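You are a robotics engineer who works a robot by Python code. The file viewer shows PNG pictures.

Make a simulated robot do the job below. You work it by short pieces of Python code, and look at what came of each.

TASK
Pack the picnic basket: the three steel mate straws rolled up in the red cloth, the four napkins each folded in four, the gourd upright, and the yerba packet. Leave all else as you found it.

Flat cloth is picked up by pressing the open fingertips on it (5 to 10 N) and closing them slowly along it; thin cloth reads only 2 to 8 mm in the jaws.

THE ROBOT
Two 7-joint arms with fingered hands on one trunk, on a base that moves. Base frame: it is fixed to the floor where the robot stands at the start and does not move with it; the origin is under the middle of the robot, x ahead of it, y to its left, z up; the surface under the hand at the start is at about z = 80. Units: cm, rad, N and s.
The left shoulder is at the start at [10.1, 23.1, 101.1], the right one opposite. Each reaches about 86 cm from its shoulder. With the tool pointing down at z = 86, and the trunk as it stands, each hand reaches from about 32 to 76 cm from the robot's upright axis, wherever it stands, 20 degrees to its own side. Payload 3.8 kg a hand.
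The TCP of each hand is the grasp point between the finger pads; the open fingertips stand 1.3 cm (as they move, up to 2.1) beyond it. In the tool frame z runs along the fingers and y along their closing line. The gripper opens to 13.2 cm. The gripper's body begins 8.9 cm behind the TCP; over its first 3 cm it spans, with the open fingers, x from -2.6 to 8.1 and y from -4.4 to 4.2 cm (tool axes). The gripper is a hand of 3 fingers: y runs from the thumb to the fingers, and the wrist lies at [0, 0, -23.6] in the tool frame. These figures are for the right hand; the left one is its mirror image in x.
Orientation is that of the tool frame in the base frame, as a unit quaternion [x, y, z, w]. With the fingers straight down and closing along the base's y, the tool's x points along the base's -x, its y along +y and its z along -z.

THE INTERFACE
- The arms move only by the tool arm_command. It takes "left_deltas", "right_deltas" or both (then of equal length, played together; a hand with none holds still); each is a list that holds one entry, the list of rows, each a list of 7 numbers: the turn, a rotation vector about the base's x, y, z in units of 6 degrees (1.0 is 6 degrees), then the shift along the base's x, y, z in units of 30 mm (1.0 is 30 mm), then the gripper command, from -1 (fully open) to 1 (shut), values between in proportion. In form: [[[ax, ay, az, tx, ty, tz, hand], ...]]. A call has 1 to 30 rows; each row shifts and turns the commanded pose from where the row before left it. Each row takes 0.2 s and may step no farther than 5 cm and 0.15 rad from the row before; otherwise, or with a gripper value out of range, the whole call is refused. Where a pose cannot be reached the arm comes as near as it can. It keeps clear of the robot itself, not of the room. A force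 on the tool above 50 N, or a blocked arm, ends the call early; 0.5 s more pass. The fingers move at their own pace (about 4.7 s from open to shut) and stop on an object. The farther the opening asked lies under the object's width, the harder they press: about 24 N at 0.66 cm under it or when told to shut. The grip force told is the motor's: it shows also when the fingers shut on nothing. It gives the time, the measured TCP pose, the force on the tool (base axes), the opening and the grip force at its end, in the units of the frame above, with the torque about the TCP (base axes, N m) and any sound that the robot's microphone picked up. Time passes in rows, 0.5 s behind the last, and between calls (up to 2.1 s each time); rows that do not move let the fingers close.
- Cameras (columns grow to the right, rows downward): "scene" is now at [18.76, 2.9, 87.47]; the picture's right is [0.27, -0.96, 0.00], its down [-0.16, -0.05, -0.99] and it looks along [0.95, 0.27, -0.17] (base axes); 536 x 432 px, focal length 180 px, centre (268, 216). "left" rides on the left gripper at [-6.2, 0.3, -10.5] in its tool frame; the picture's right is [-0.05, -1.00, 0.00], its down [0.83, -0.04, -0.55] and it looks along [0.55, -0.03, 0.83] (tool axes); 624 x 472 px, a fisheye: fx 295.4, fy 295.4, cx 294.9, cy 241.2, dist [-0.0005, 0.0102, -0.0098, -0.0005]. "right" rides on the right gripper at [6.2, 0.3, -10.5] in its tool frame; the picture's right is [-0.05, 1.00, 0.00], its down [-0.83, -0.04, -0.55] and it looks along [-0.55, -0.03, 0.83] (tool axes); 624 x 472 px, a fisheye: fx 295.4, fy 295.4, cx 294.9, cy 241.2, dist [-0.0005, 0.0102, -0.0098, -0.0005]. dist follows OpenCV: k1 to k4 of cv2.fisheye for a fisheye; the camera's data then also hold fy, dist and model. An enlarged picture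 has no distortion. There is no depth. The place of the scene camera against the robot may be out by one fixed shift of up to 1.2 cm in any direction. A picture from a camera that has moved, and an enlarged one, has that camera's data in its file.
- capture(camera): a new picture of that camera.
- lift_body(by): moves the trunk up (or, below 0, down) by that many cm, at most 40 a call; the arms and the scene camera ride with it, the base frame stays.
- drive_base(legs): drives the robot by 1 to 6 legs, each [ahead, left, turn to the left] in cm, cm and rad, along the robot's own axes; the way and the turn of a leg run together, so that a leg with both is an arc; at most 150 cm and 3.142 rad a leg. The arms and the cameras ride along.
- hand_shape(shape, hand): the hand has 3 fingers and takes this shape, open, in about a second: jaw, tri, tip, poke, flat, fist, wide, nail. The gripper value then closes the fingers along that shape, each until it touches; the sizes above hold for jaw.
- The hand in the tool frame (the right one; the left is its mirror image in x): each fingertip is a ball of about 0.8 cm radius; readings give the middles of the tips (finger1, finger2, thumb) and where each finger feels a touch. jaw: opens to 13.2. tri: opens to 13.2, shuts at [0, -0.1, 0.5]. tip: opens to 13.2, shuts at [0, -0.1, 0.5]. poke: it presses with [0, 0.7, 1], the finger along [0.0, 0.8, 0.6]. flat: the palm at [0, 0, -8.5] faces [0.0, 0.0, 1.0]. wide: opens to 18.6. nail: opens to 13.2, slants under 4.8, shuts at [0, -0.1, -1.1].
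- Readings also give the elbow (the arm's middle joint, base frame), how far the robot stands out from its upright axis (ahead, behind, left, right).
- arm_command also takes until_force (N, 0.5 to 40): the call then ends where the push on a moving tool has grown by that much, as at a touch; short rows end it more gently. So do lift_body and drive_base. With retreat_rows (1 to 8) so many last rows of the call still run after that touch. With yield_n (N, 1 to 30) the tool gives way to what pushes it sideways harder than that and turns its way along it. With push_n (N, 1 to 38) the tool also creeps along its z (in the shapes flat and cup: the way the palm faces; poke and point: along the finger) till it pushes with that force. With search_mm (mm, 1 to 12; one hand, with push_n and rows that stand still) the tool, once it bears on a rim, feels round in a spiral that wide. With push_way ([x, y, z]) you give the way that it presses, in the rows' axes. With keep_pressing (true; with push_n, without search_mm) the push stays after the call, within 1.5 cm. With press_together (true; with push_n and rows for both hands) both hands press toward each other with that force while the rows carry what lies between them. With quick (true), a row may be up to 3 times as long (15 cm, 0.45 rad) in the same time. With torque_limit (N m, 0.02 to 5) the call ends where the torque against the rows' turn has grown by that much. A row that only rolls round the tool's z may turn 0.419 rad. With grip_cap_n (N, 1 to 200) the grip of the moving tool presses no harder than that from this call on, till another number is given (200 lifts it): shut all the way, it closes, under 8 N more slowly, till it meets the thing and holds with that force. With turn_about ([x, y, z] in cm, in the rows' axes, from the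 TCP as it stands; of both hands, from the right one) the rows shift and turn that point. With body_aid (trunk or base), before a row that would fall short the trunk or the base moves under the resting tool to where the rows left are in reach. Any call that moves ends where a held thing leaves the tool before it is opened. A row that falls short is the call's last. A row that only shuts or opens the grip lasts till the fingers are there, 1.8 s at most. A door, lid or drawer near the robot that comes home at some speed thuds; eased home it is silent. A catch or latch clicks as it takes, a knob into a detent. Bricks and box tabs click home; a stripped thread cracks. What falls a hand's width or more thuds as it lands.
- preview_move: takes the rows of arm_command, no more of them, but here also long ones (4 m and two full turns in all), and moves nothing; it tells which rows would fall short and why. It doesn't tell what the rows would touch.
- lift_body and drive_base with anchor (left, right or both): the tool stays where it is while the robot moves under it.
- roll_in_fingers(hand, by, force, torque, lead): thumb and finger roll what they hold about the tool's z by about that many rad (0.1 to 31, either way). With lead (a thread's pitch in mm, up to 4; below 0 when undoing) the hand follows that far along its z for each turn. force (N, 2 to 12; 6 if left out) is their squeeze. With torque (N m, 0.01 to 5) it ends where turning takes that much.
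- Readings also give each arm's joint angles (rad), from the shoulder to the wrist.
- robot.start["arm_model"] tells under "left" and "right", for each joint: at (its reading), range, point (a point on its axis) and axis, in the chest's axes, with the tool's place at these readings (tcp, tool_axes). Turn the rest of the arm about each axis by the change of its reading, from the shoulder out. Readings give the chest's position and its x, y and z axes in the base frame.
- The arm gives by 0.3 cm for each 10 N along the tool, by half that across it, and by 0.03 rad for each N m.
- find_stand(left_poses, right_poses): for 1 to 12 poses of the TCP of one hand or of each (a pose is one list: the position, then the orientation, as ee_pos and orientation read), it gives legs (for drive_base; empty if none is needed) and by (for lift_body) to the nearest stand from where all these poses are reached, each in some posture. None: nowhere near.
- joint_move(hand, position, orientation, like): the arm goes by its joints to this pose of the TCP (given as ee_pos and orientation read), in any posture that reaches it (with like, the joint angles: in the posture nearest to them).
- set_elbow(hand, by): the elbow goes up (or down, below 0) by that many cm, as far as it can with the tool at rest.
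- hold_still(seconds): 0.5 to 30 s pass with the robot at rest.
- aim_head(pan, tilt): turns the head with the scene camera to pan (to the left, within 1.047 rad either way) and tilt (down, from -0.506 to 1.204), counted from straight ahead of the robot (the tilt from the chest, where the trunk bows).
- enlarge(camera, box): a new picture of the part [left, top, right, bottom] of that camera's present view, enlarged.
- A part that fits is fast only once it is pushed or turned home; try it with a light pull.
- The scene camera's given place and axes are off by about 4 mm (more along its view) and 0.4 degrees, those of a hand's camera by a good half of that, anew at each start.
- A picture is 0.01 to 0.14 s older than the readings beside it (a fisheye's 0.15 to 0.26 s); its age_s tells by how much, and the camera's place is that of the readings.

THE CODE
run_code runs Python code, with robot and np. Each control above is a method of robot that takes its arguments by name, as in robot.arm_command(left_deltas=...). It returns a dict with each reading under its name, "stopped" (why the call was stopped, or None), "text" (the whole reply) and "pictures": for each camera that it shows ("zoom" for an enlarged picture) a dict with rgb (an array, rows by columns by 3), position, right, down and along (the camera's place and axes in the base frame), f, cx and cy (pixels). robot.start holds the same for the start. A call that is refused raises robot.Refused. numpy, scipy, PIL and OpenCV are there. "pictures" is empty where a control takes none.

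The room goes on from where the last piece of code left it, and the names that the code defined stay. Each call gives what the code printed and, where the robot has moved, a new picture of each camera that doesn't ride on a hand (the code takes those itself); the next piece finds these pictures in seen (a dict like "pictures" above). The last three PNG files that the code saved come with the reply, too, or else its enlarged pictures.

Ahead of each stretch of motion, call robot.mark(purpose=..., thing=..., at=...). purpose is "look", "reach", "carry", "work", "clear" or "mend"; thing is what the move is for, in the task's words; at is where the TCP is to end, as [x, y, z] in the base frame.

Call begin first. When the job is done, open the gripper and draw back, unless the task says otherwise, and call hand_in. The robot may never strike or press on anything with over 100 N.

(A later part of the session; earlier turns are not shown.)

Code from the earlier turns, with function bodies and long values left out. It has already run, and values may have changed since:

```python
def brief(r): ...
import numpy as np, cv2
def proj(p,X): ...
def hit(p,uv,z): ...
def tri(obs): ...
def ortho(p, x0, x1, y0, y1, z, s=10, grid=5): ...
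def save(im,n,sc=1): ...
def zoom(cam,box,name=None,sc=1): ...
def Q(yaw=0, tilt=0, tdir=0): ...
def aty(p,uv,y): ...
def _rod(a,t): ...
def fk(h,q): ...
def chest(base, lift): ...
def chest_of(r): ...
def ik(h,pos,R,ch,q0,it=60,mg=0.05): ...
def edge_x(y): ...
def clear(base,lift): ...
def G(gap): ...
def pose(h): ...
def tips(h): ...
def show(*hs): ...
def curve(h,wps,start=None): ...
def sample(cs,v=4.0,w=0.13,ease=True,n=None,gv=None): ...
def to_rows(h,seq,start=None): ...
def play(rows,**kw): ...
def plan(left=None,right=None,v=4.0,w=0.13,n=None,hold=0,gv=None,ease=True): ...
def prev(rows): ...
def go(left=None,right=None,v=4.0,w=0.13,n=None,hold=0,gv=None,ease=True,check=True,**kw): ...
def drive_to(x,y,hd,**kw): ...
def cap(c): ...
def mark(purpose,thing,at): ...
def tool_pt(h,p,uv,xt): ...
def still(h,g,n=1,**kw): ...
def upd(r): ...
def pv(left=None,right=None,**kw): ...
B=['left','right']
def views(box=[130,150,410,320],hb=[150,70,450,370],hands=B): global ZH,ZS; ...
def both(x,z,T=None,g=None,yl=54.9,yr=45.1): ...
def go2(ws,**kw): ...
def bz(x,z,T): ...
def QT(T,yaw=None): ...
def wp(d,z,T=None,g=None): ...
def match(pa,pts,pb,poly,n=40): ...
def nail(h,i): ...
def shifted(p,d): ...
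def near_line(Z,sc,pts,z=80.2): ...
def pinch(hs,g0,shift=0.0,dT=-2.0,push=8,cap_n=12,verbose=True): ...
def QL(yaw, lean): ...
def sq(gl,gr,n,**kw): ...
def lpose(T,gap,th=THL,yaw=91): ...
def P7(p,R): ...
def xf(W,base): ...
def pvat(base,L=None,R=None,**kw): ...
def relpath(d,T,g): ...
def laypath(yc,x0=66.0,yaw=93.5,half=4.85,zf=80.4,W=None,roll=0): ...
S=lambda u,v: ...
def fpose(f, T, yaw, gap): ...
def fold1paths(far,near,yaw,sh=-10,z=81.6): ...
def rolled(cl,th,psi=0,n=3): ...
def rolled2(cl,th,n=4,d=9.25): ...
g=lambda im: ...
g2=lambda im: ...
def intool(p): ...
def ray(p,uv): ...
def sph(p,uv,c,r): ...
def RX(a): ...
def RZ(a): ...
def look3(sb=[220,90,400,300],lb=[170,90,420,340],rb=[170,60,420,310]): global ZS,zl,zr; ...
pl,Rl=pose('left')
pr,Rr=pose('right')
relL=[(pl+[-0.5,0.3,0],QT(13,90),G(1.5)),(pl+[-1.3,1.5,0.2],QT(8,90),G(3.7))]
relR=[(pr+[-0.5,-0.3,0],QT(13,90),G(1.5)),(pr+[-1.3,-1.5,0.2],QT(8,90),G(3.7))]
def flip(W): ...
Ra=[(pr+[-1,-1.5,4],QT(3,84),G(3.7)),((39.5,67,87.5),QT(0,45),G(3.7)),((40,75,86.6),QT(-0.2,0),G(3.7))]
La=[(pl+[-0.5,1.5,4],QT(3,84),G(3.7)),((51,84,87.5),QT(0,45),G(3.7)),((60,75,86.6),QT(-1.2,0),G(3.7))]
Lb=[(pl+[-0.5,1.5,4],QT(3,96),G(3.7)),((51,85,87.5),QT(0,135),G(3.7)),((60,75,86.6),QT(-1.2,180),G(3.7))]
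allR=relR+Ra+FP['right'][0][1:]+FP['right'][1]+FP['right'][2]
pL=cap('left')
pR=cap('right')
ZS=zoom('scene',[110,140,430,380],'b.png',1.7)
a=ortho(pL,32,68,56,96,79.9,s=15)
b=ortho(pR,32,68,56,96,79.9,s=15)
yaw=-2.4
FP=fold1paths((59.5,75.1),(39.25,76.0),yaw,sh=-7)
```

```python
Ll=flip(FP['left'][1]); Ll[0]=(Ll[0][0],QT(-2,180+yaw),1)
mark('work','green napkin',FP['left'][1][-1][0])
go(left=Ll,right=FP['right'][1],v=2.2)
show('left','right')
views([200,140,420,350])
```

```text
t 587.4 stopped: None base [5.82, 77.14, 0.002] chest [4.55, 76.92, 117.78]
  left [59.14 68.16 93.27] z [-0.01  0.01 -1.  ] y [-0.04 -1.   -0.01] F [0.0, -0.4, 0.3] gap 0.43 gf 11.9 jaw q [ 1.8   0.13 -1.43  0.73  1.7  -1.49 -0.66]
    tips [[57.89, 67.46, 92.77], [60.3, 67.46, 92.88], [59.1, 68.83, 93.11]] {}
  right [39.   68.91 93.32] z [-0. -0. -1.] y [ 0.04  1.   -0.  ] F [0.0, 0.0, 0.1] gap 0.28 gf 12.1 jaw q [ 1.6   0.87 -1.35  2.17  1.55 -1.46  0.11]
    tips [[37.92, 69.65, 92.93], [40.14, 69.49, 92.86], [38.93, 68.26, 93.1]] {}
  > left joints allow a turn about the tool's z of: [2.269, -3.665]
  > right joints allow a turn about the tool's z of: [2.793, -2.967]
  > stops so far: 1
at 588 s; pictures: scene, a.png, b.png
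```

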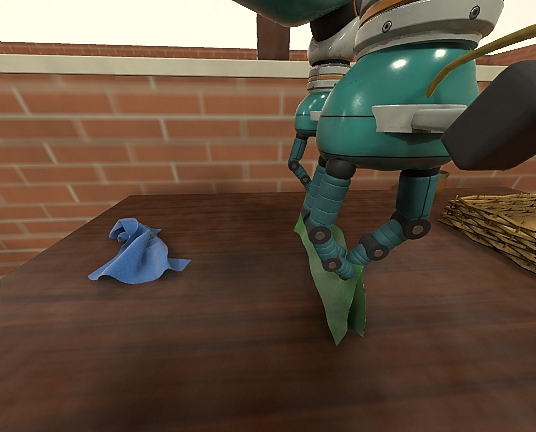

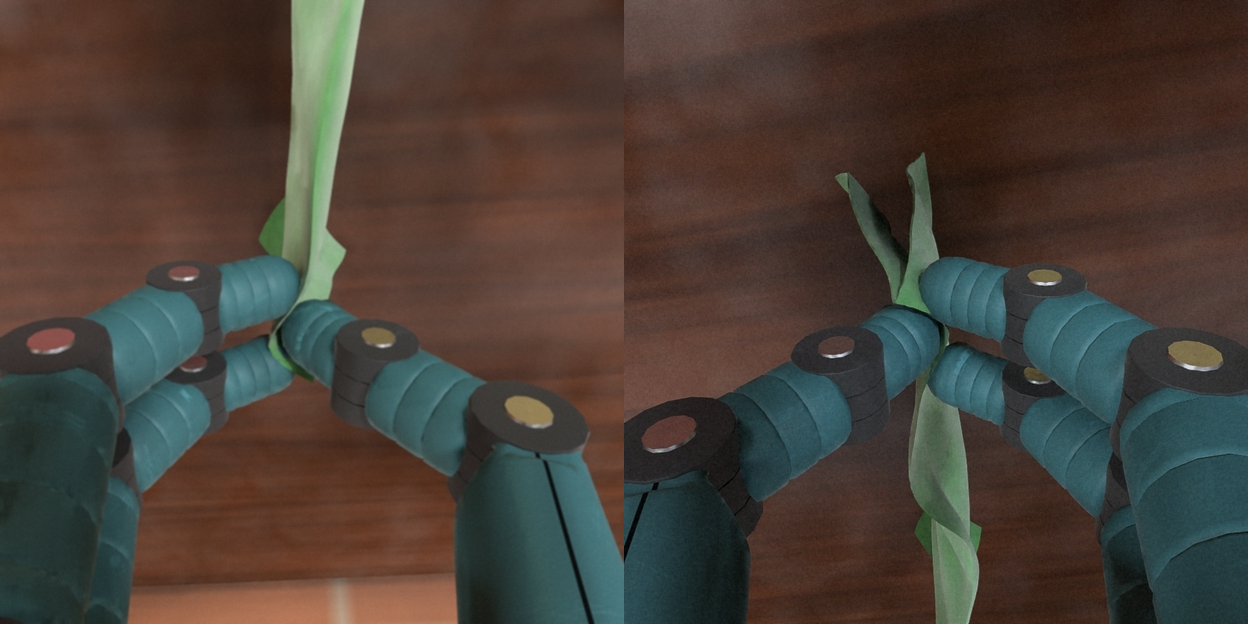

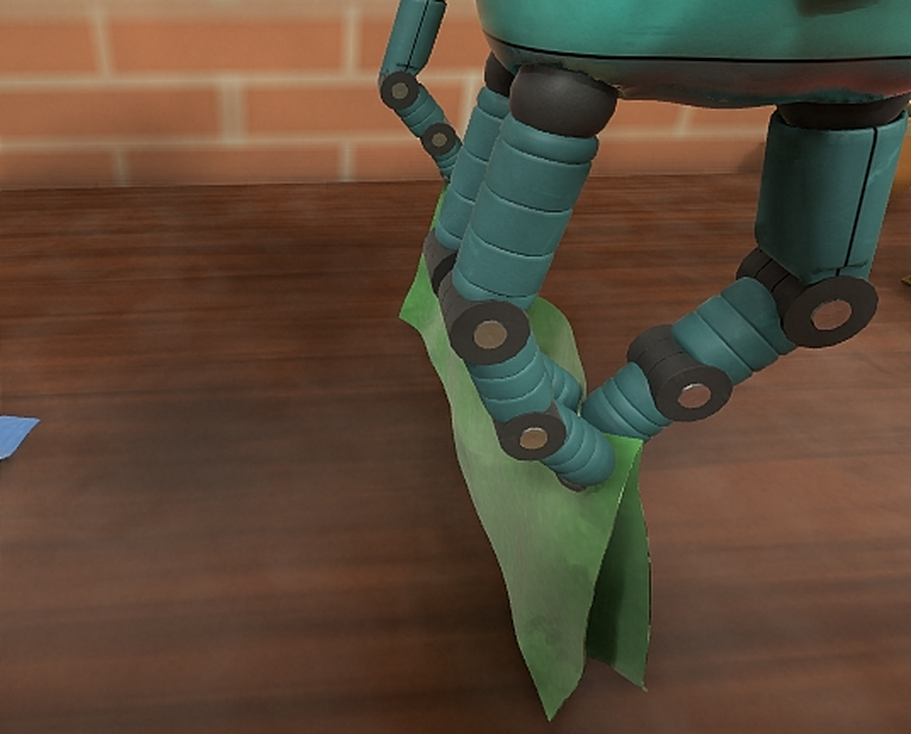

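```python
zr=zoom('right',[235,125,325,215]); zl=zoom('left',[250,150,340,240]); zr2=zoom('right',[260,290,350,380])
save(np.hstack([zr['rgb'],zl['rgb']]),'a.png',1.0); save(zr2['rgb'],'c.png',1.0)
pl,Rl=pose('left'); pr,Rr=pose('right')
for nm,obs,p0 in [('near +y',[(ZH['right'],(299,153)),(ZS,np.array([549,720])/1.7)],pr),('near -y',[(ZH['right'],(212,178)),(ZS,np.array([645,690])/1.7)],pr),('far +y',[(ZH['right'],(357,527)),(ZH['left'],(345,250)),(ZS,np.array([400,317])/1.7)],pl),('far -y',[(ZH['right'],(292,535)),(ZH['left'],(260,240))],pl)]:
    p,e=tri(obs); print(nm,p,e,(p-p0).round(2),np.linalg.norm((p-p0)[1:]).round(2))
```

```text
near +y [36.5  69.38 84.19] [0.32 0.32] [-2.5   0.47 -9.13] 9.14
near -y [37.07 66.15 84.58] [0.46 0.46] [-1.93 -2.76 -8.74] 9.17
far +y [60.87 70.67 82.4 ] [0.37 0.32 0.44] [  1.73   2.51 -10.87] 11.16
far -y [60.26 66.46 82.77] [0.07 0.07] [  1.12  -1.7  -10.5 ] 10.64
at 588 s; pictures: a.png, c.png
```

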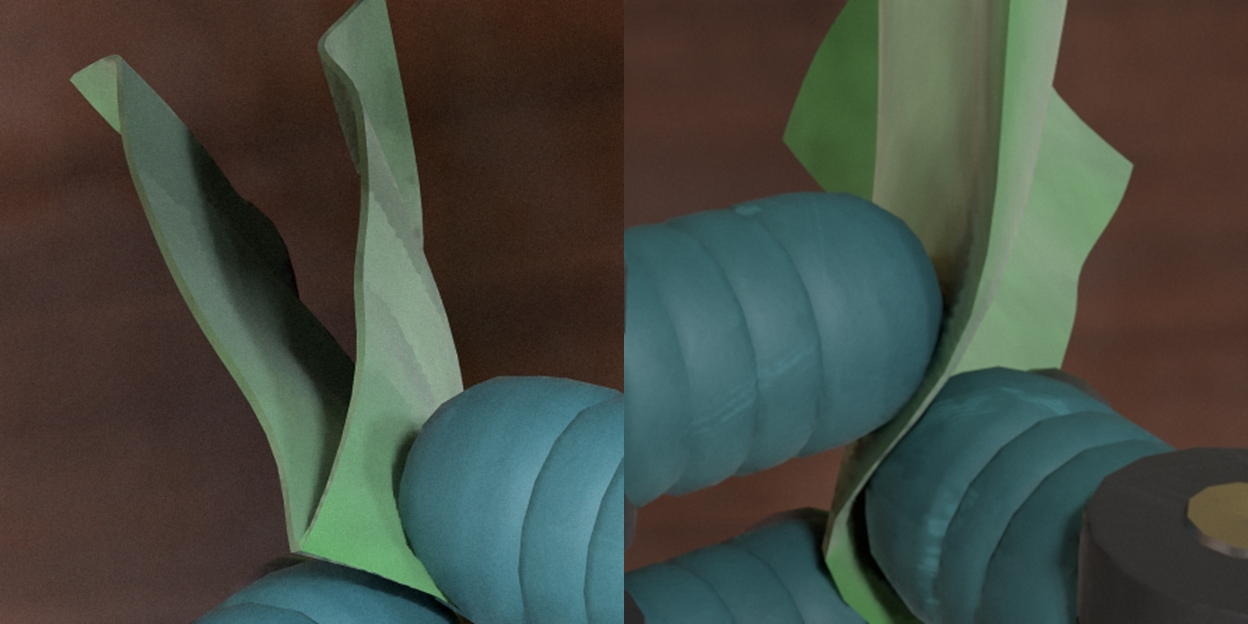

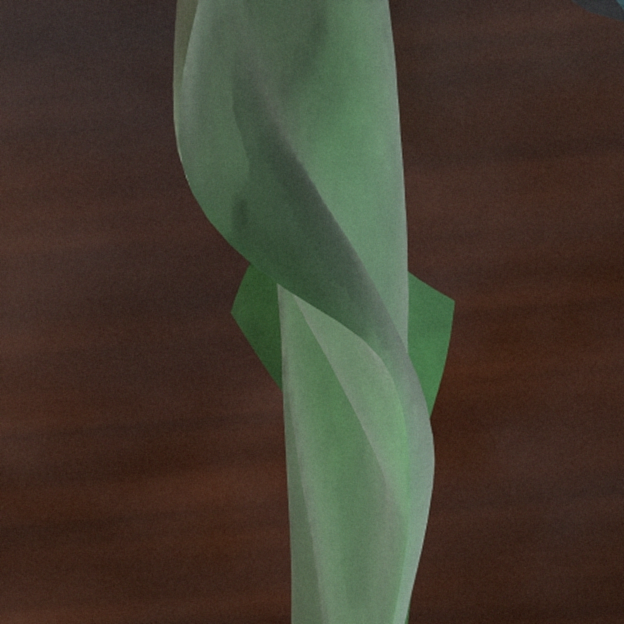

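```python
a=np.radians(yaw); w=np.array([-np.sin(a),np.cos(a),0])
W=[(2.5,91.3,2),(7.0,88.8,8),(11.5,85.6,16),(14.5,83.1,22),(15.8,82.0,24)]
c={h:FP[h][1][-1][0]*[1,1,0] for h in B}
P={h:[(c[h]+w*d+[0,0,z],QT(T,yaw),1) for d,z,T in W] for h in B}
P['left']=[(p+[0,0,0.15],R_,g_) for p,R_,g_ in flip(P['left'])]
r_=pv(P['left'],P['right'],v=2.0); print(r_)
assert r_[1]==['every row is in reach']
mark('work','green napkin',P['left'][-1][0])
go(left=P['left'],right=P['right'],v=2.0)
show('left','right')
pl,Rl=pose('left'); pr,Rr=pose('right')
rel={h:[(pose(h)[0]+w*1+[0,0,0.1],QT(16,yaw),G(2.2)),(pose(h)[0]+w*2.4+[0,0,0.5],QT(10,yaw),G(3.0))] for h in B}
rel['left']=flip(rel['left'])
L=[(pl+w*2.6+[0,0,4],QT(-3,176+yaw),G(3.6)),((57,86.5,88),QT(0,125),G(4.6)),((52.5,85.3,87.8),QT(-1,96),G(5)),((49.6,84.2,87),QT(-1.6,90+yaw),G(5))]
R=[(pr+w*2.4+[0,0,4],QT(3,yaw+4),G(3.6)),((41,78,88),QT(0,55),G(4.6)),((45.8,74.5,87.8),QT(0,81),G(5)),((49.2,74.6,87),QT(-0.2,90+yaw),G(5))]
print(pv(rel['left']+L,rel['right']+R,v=3.5))
views([130,140,410,360])
```

```text
(11, ['every row is in reach'])
t 591.0 stopped: None base [5.82, 77.13, 0.002] chest [4.56, 76.91, 117.75]
  left [59.89 83.92 82.1 ] z [-0.01 -0.41 -0.91] y [-0.04 -0.91  0.41] F [-0.1, 0.4, 0.6] gap 0.43 gf 12.3 jaw q [ 1.33  0.7  -1.28  1.23  1.74 -1.08 -0.94]
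    tips [[58.63, 83.09, 81.94], [61.05, 83.11, 82.03], [59.95, 84.39, 81.71]] {}
  right [39.51 84.81 81.96] z [-0.01 -0.41 -0.91] y [ 0.04  0.91 -0.41] F [-0.3, 0.0, -0.9] gap 0.28 gf 11.9 jaw q [ 1.65 -0.01 -1.58  1.25  1.51 -1.68  0.07]
    tips [[38.42, 85.33, 81.31], [40.65, 85.16, 81.3], [39.44, 84.13, 82.02]] {}
  > left joints allow a turn about the tool's z of: [1.92, -4.014]
  > right joints allow a turn about the tool's z of: [2.967, -2.967]
  > stops so far: 1
(17, ['every row is in reach'])
at 591 s; pictures: scene, a.png, b.png
```

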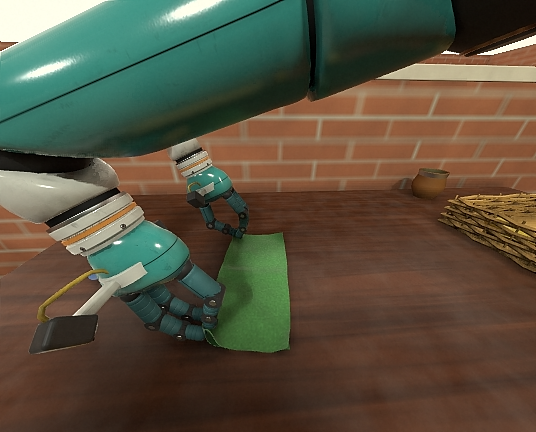

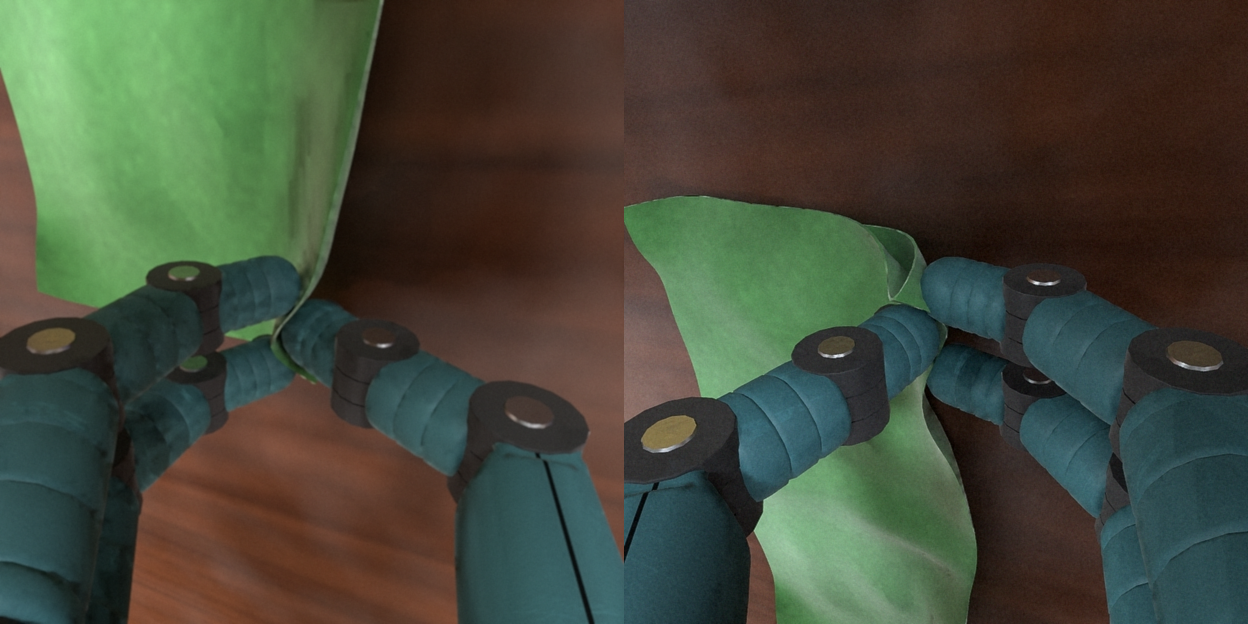

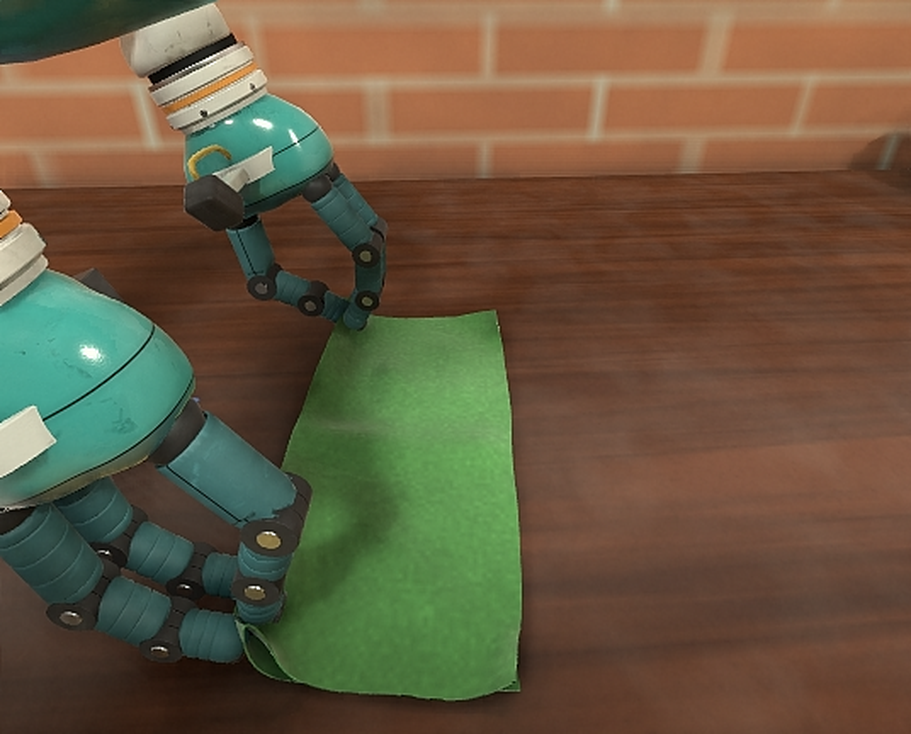

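```python
mark('clear','green napkin',rel['left'][-1][0])
go(left=rel['left'],right=rel['right'],n=6)
mark('reach','green napkin',L[-1][0])
go(left=L,right=R,v=3.5,hold=1)
show('left','right')
pL=cap('left'); pR=cap('right'); ZS=zoom('scene',[130,140,410,360],'b.png',1.7)
a=ortho(pL,34,66,66,92,80.2,s=20); b=ortho(pR,34,66,66,92,80.2,s=20)
save(np.hstack([a,b]),'a.png',1.0)
zr=zoom('right',[145,60,445,300],'c.png',1.3)
```

```text
t 596.1 stopped: None base [5.81, 77.14, 0.002] chest [4.55, 76.93, 117.75]
  left [49.62 84.2  86.94] z [-0.02 -0.   -1.  ] y [-1.    0.05  0.02] F [0.1, -0.1, 0.4] gap 4.87 gf 0.0 jaw q [ 1.57  0.74 -1.48  1.71  1.54 -1.33 -1.9 ]
    tips [[46.47, 85.49, 86.48], [46.33, 83.16, 86.53], [53.05, 83.94, 86.44]] {}
  right [49.2  74.59 87.03] z [-0.  0. -1.] y [-1.    0.04  0.  ] F [-0.3, -0.2, 0.3] gap 4.87 gf 0.1 jaw q [ 1.59  0.61 -1.46  1.65  1.52 -1.36 -1.74]
    tips [[45.97, 73.56, 86.58], [46.01, 75.9, 86.57], [52.68, 74.42, 86.65]] {}
  > left joints allow a turn about the tool's z of: [1.047, -4.887]
  > right joints allow a turn about the tool's z of: [4.712, -1.222]
  > stops so far: 1
at 596 s; pictures: scene, b.png, a.png, c.png
```

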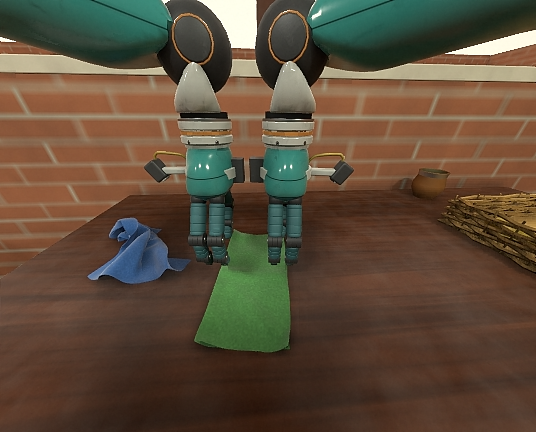

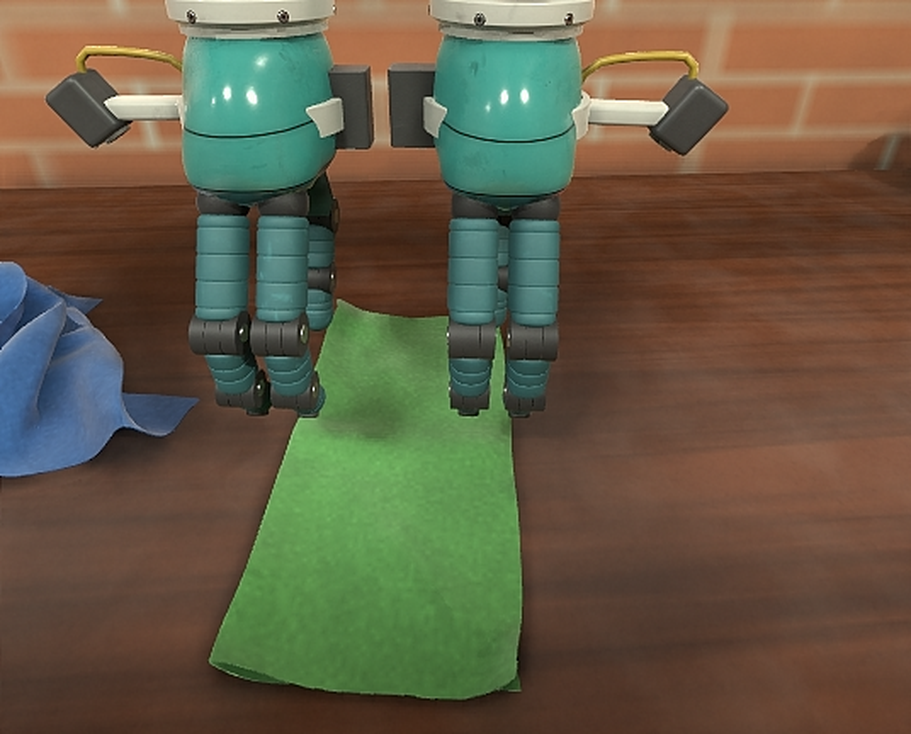

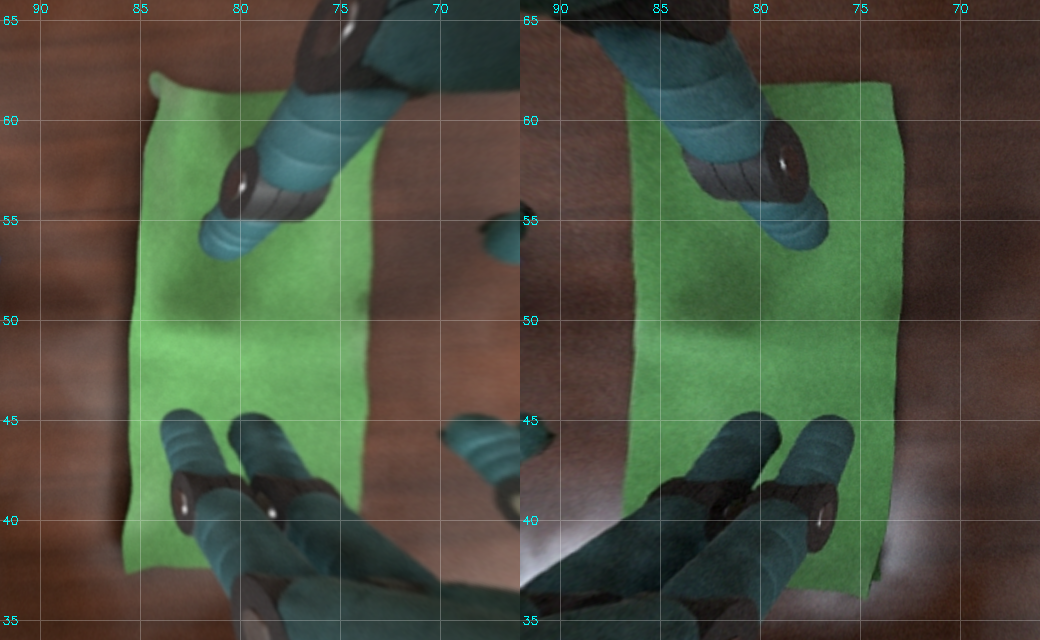

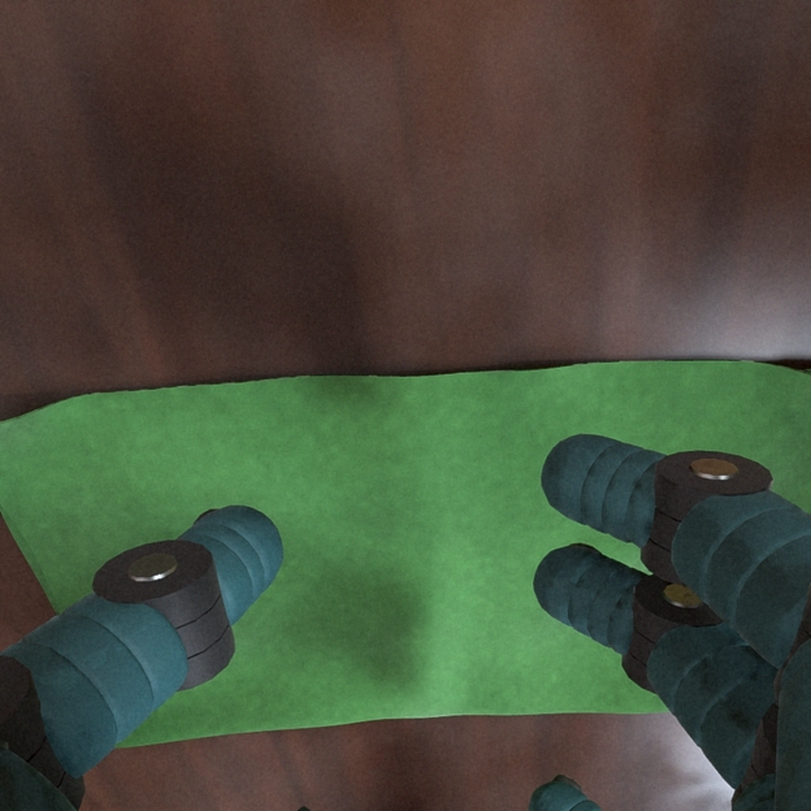

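```python
ZS0=zoom('scene',[180,200,340,370]); pR0=cap('right')
mark('reach','green napkin',[49.55,84.3,81.7])
go(left=[((49.55,84.3,81.7),QT(-1.6,87.7),G(5))],right=[((49.15,74.85,81.7),QT(0.1,87.7),G(5))],v=2.5)
mark('work','green napkin',[49.55,84.3,81])
pinch(B,5.0,shift=0,dT=-3,push=9)
show('left','right')
views([180,200,340,370],[190,110,410,330])
```

```text
press {'left': (12.4, 0.71, 4.9), 'right': (12.4, -0.66, 4.93)}
press {'left': (7.7, 0.98, 4.87), 'right': (7.5, -0.85, 4.9)}
press {'left': (8.6, 0.35, 4.93), 'right': (7.9, 0.12, 4.96)}
t 603.9 stopped: None base [5.82, 77.14, 0.002] chest [4.46, 76.9, 117.76]
  left [49.6  84.11 81.01] z [-0.05 -0.   -1.  ] y [-1.    0.04  0.05] F [0.3, -0.4, 7.4] gap 1.55 gf 12.2 jaw q [ 1.48  0.68 -1.51  1.61  1.48 -1.27 -1.93]
    tips [[48.34, 85.37, 80.61], [48.33, 83.07, 80.68], [50.67, 84.09, 80.9]] {}
  right [49.31 74.92 81.12] z [-0.06  0.01 -1.  ] y [-1.    0.04  0.06] F [0.7, 0.7, 7.7] gap 0.99 gf 11.6 jaw q [ 1.51  0.53 -1.51  1.5   1.5  -1.29 -1.82]
    tips [[48.41, 73.73, 80.87], [48.29, 76.15, 80.84], [50.08, 74.93, 80.96]] {}
  > left joints allow a turn about the tool's z of: [1.047, -5.236]
  > right joints allow a turn about the tool's z of: [4.887, -1.047]
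  > stops so far: 1
at 604 s; pictures: scene, a.png, b.png
```

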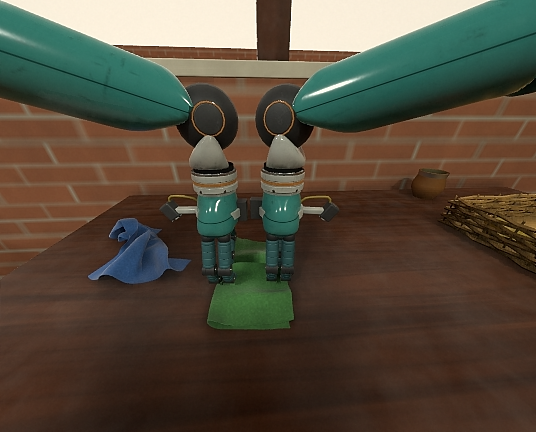

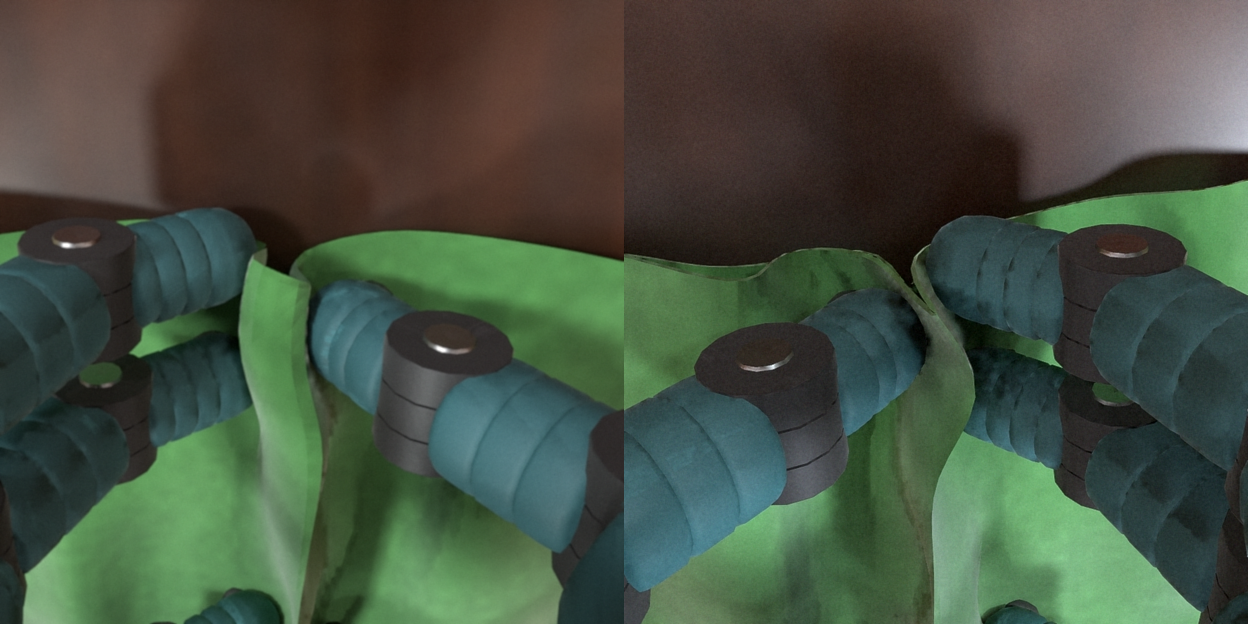

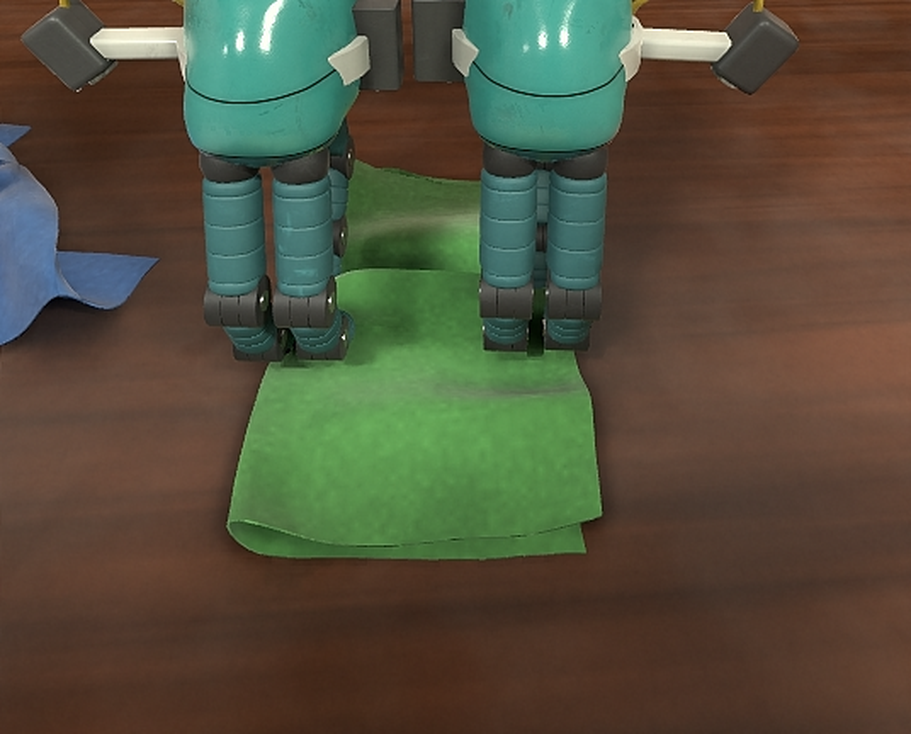

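```python
print('lower near corner',hit(ZS,np.array([586,553])/1.7,79.9),'top',hit(ZS,np.array([602,516])/1.7,80.4),'tube',hit(ZS,np.array([229,530])/1.7,80.4))
pR=cap('right'); pL=cap('left')
a=ortho(pL,34,66,66,92,80.2,s=20); b=ortho(pR,34,66,66,92,80.2,s=20)
save(np.hstack([a,b]),'c.png',1.0)
z1=zoom('right',[250,170,340,260]); z2=zoom('left',[245,170,335,260])
save(np.hstack([g(z2['rgb']),g(z1['rgb'])]),'a.png',1.0)
save(ZS0['rgb'],'b.png',1.0)
```

```text
lower near corner [40.98 73.79 79.9 ] top [41.87 73.2  80.4 ] tube [41.43 85.27 80.4 ]
at 604 s; pictures: c.png, a.png, b.png
```

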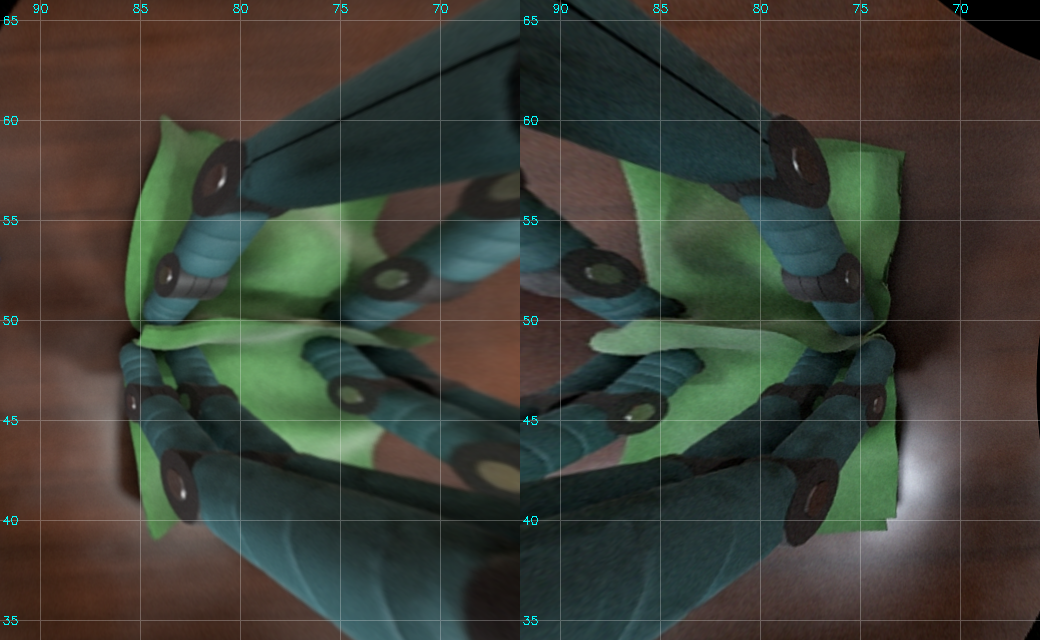

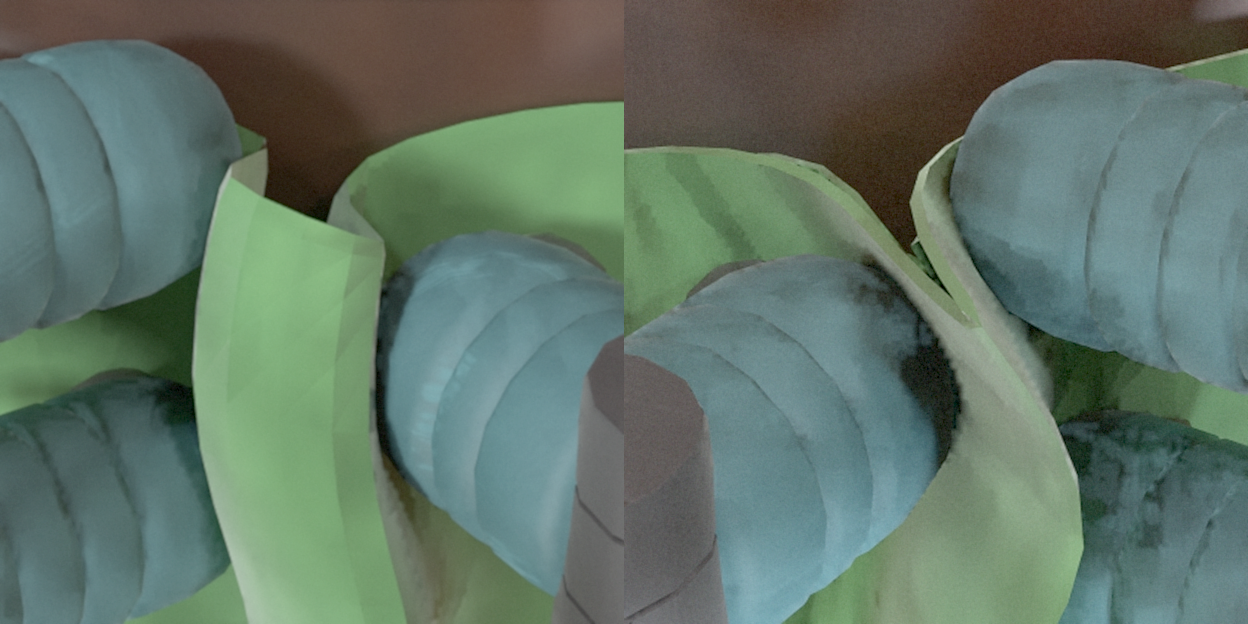

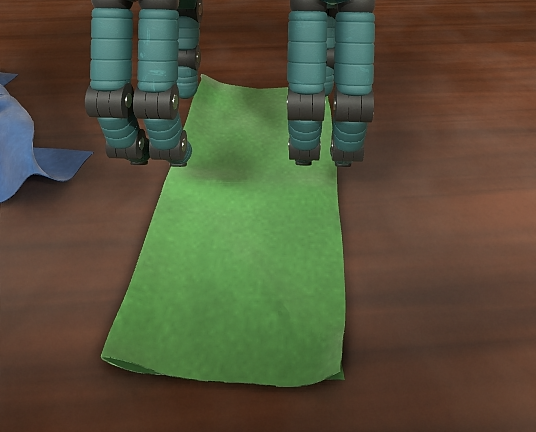

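```python
pl,Rl=pose('left'); pr,Rr=pose('right')
mark('carry','green napkin',[49.6,84.15,94])
go(left=[(pl+[0,0.03,2.5],Rl,1),((49.6,84.17,94),QT(0,87.7),1)],right=[(pr+[0,-0.03,2.5],Rr,1),((49.25,74.9,94),QT(0,87.7),1)],v=1.8)
show('left','right')
views([170,140,370,320])
```

```text
t 606.2 stopped: None base [5.81, 77.14, 0.002] chest [4.53, 76.92, 117.81]
  left [49.49 84.28 93.58] z [-0.  0. -1.] y [-1.    0.03  0.  ] F [-0.1, -1.9, 0.3] gap 0.78 gf 11.8 jaw q [ 1.66  0.8  -1.41  1.77  1.62 -1.43 -1.87]
    tips [[48.62, 85.51, 93.18], [48.5, 83.1, 93.17], [50.2, 84.21, 93.46]] {}
  right [49.16 74.78 93.62] z [-0.01 -0.   -1.  ] y [-1.    0.04  0.01] F [0.0, 1.9, -0.4] gap 0.59 gf 11.9 jaw q [ 1.69  0.65 -1.4   1.67  1.63 -1.45 -1.74]
    tips [[48.41, 73.56, 93.23], [48.54, 75.93, 93.23], [49.9, 74.71, 93.59]] {}
  > left joints allow a turn about the tool's z of: [1.047, -4.887]
  > right joints allow a turn about the tool's z of: [4.712, -1.222]
  > stops so far: 1
at 607 s; pictures: scene, a.png, b.png
```

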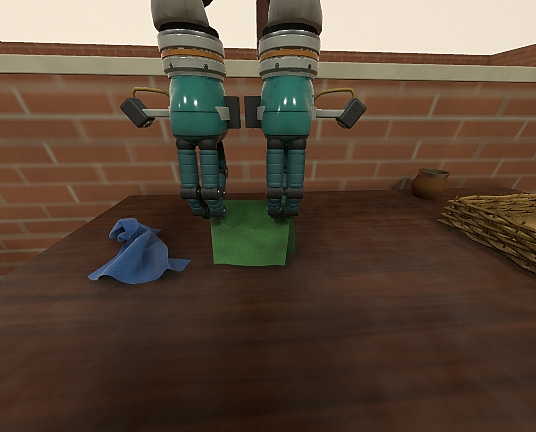

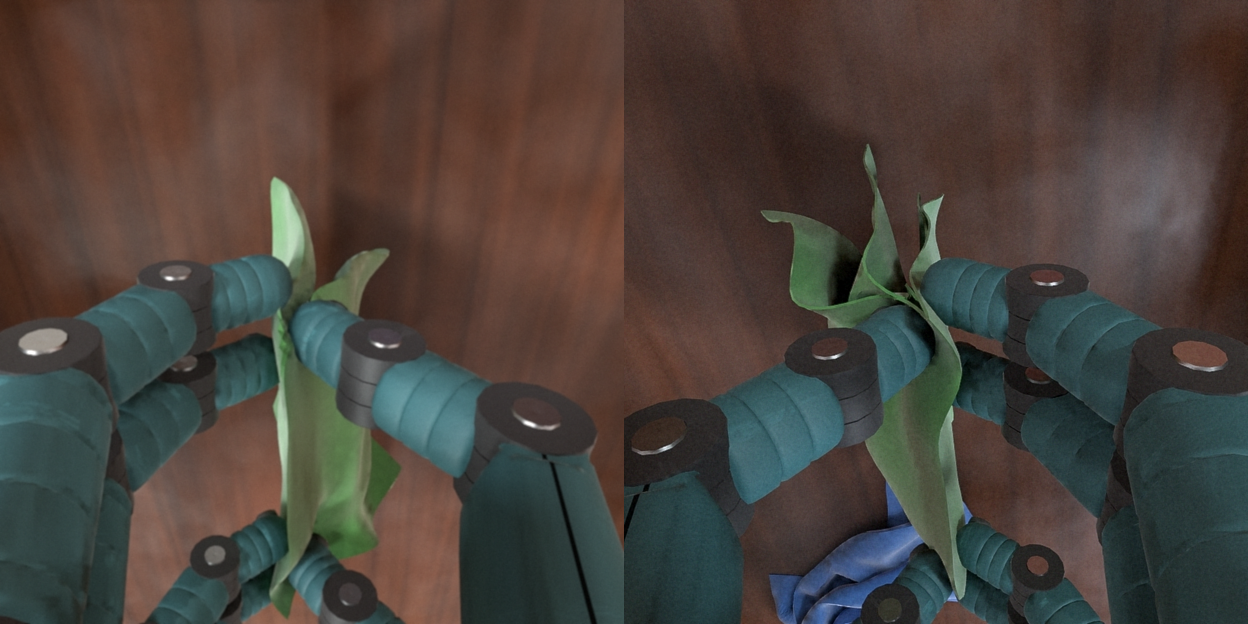

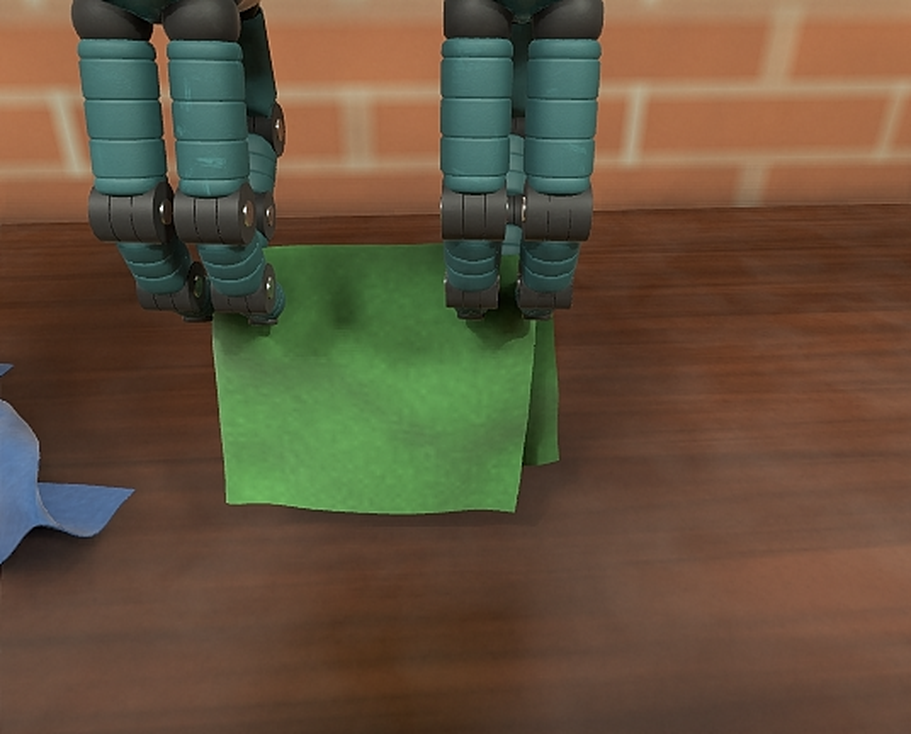

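```python
W=[(-7,21.5,0),(-5,16.3,2),(-2.5,12.6,12),(-4,10.8,19),(-6.5,8.6,21),(-9.7,5.4,19),(-12,2.6,16)]
L,R=laypath(3.5,68,half=4.68,W=W)
for BB in [(5,4,0.05),(6,5,0.04),(7,6,0.03)]:
    print(BB,clear(BB,18),pvat(BB,L,R,v=4))
print(L[-1][0],R[-1][0])
```

```text
(5, 4, 0.05) 13.402942819382705 (12, ['every row is in reach'])
(6, 5, 0.04) 12.353236929337697 (12, ['every row is in reach'])
(7, 6, 0.03) 11.283461928949567 (12, ['every row is in reach'])
[55.74  7.44 83.  ] [56.31 -1.9  83.  ]
at 607 s; pictures: scene
```

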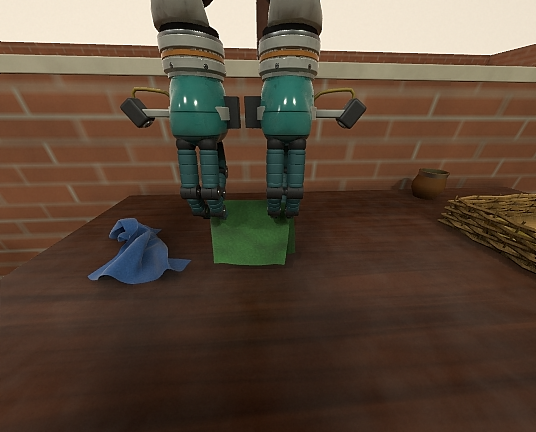

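```python
BB=(6,5,0.04)
mark('carry','green napkin',L[0][0])
go(left=xf(L[:1],BB),right=xf(R[:1],BB),v=2.5)
drive_to(*BB)
show('left','right')
pL=cap('left'); pR=cap('right'); ZS=zoom('scene',[110,90,430,340],'b.png',1.7)
a=ortho(pL,40,76,-22,28,80.8,s=13); b=ortho(pR,40,76,-22,28,80.8,s=13)
save(np.hstack([a,b]),'a.png',1.0)
```

```text
t 616.7 stopped: None base [5.33, 4.4, 0.031] chest [4.28, 4.65, 117.78]
  left [ 60.26   7.27 101.81] z [-0.  0. -1.] y [-1.   -0.05 -0.  ] F [0.3, -0.9, -0.1] gap 0.78 gf 11.8 jaw q [ 1.83  0.47 -1.33  1.04  1.71 -1.61 -2.17]
    tips [[59.3, 8.43, 101.4], [59.37, 6.02, 101.4], [60.97, 7.25, 101.69]] {}
  right [ 60.71  -2.07 101.73] z [ 0.01 -0.   -1.  ] y [-1.   -0.05 -0.01] F [-0.1, 0.2, 0.2] gap 0.5 gf 12.0 jaw q [ 1.79  0.67 -1.34  1.22  1.72 -1.59 -2.25]
    tips [[60.08, -3.36, 101.33], [59.99, -0.98, 101.32], [61.43, -2.03, 101.49]] {}
  > stops so far: 1
at 617 s; pictures: scene, b.png, a.png
```

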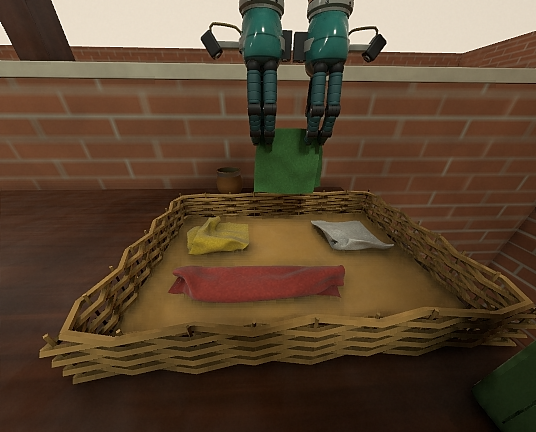

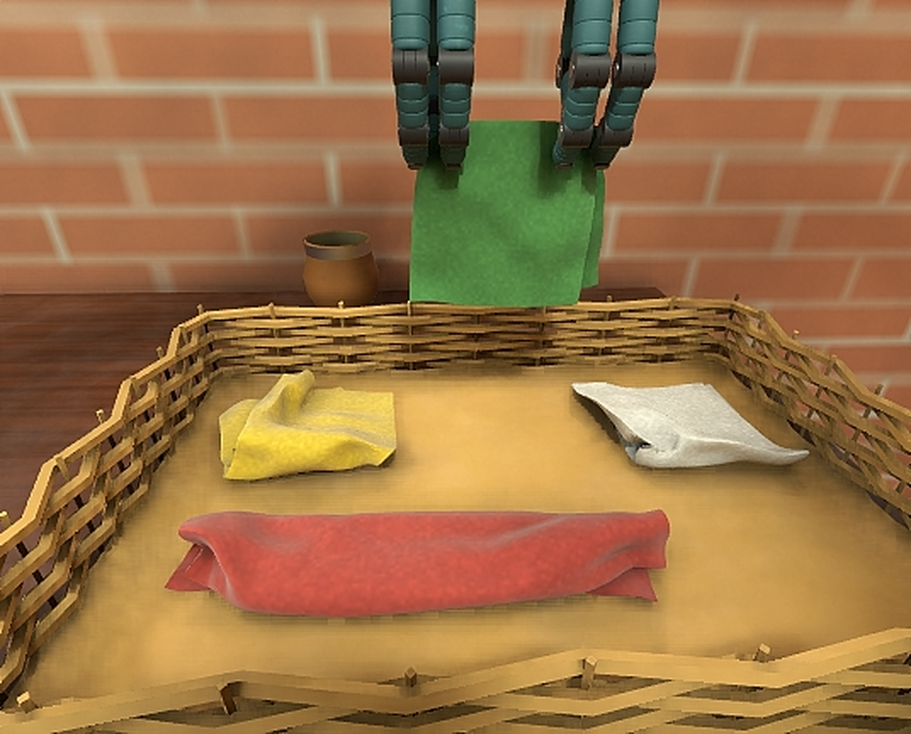

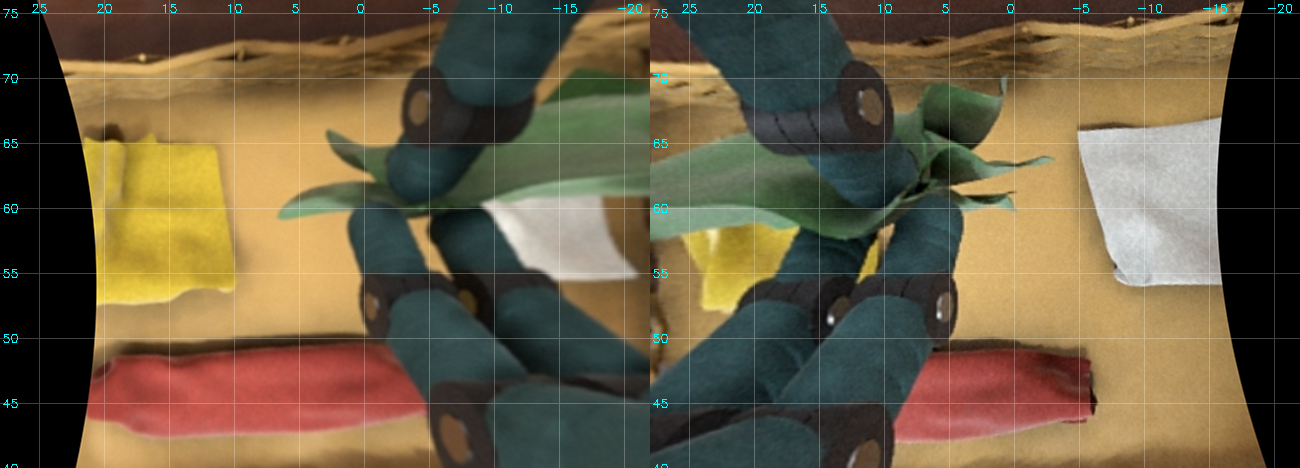

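```python
L,R=laypath(4.0,68,half=4.68,W=W[1:])
r_=pv(L,R,v=1.8); print(r_)
assert r_[1]==['every row is in reach']
mark('carry','green napkin',L[-1][0])
go(left=L,right=R,v=1.8)
show('left','right')
views([190,150,350,310])
```

```text
(15, ['every row is in reach'])
t 620.5 stopped: None base [5.33, 4.4, 0.031] chest [4.19, 4.68, 117.78]
  left [55.72  7.99 83.03] z [ 0.28  0.02 -0.96] y [-0.96 -0.06 -0.28] F [0.0, -2.0, 0.5] gap 0.78 gf 12.0 jaw q [ 1.56  0.55 -1.56  1.56  1.19 -1.21 -1.66]
    tips [[54.89, 9.14, 82.38], [54.99, 6.73, 82.37], [56.44, 7.98, 83.11]] {}
  right [56.3  -1.33 83.04] z [ 0.28  0.02 -0.96] y [-0.96 -0.06 -0.28] F [0.2, 0.8, 0.7] gap 0.5 gf 12.2 jaw q [ 1.51  0.71 -1.54  1.67  1.16 -1.17 -1.78]
    tips [[55.82, -2.61, 82.46], [55.71, -0.23, 82.48], [57.06, -1.28, 83.01]] {}
  > left joints allow a turn about the tool's z of: [1.396, -5.76]
  > right joints allow a turn about the tool's z of: [5.934, -1.222]
  > stops so far: 1
at 621 s; pictures: scene, a.png, b.png
```

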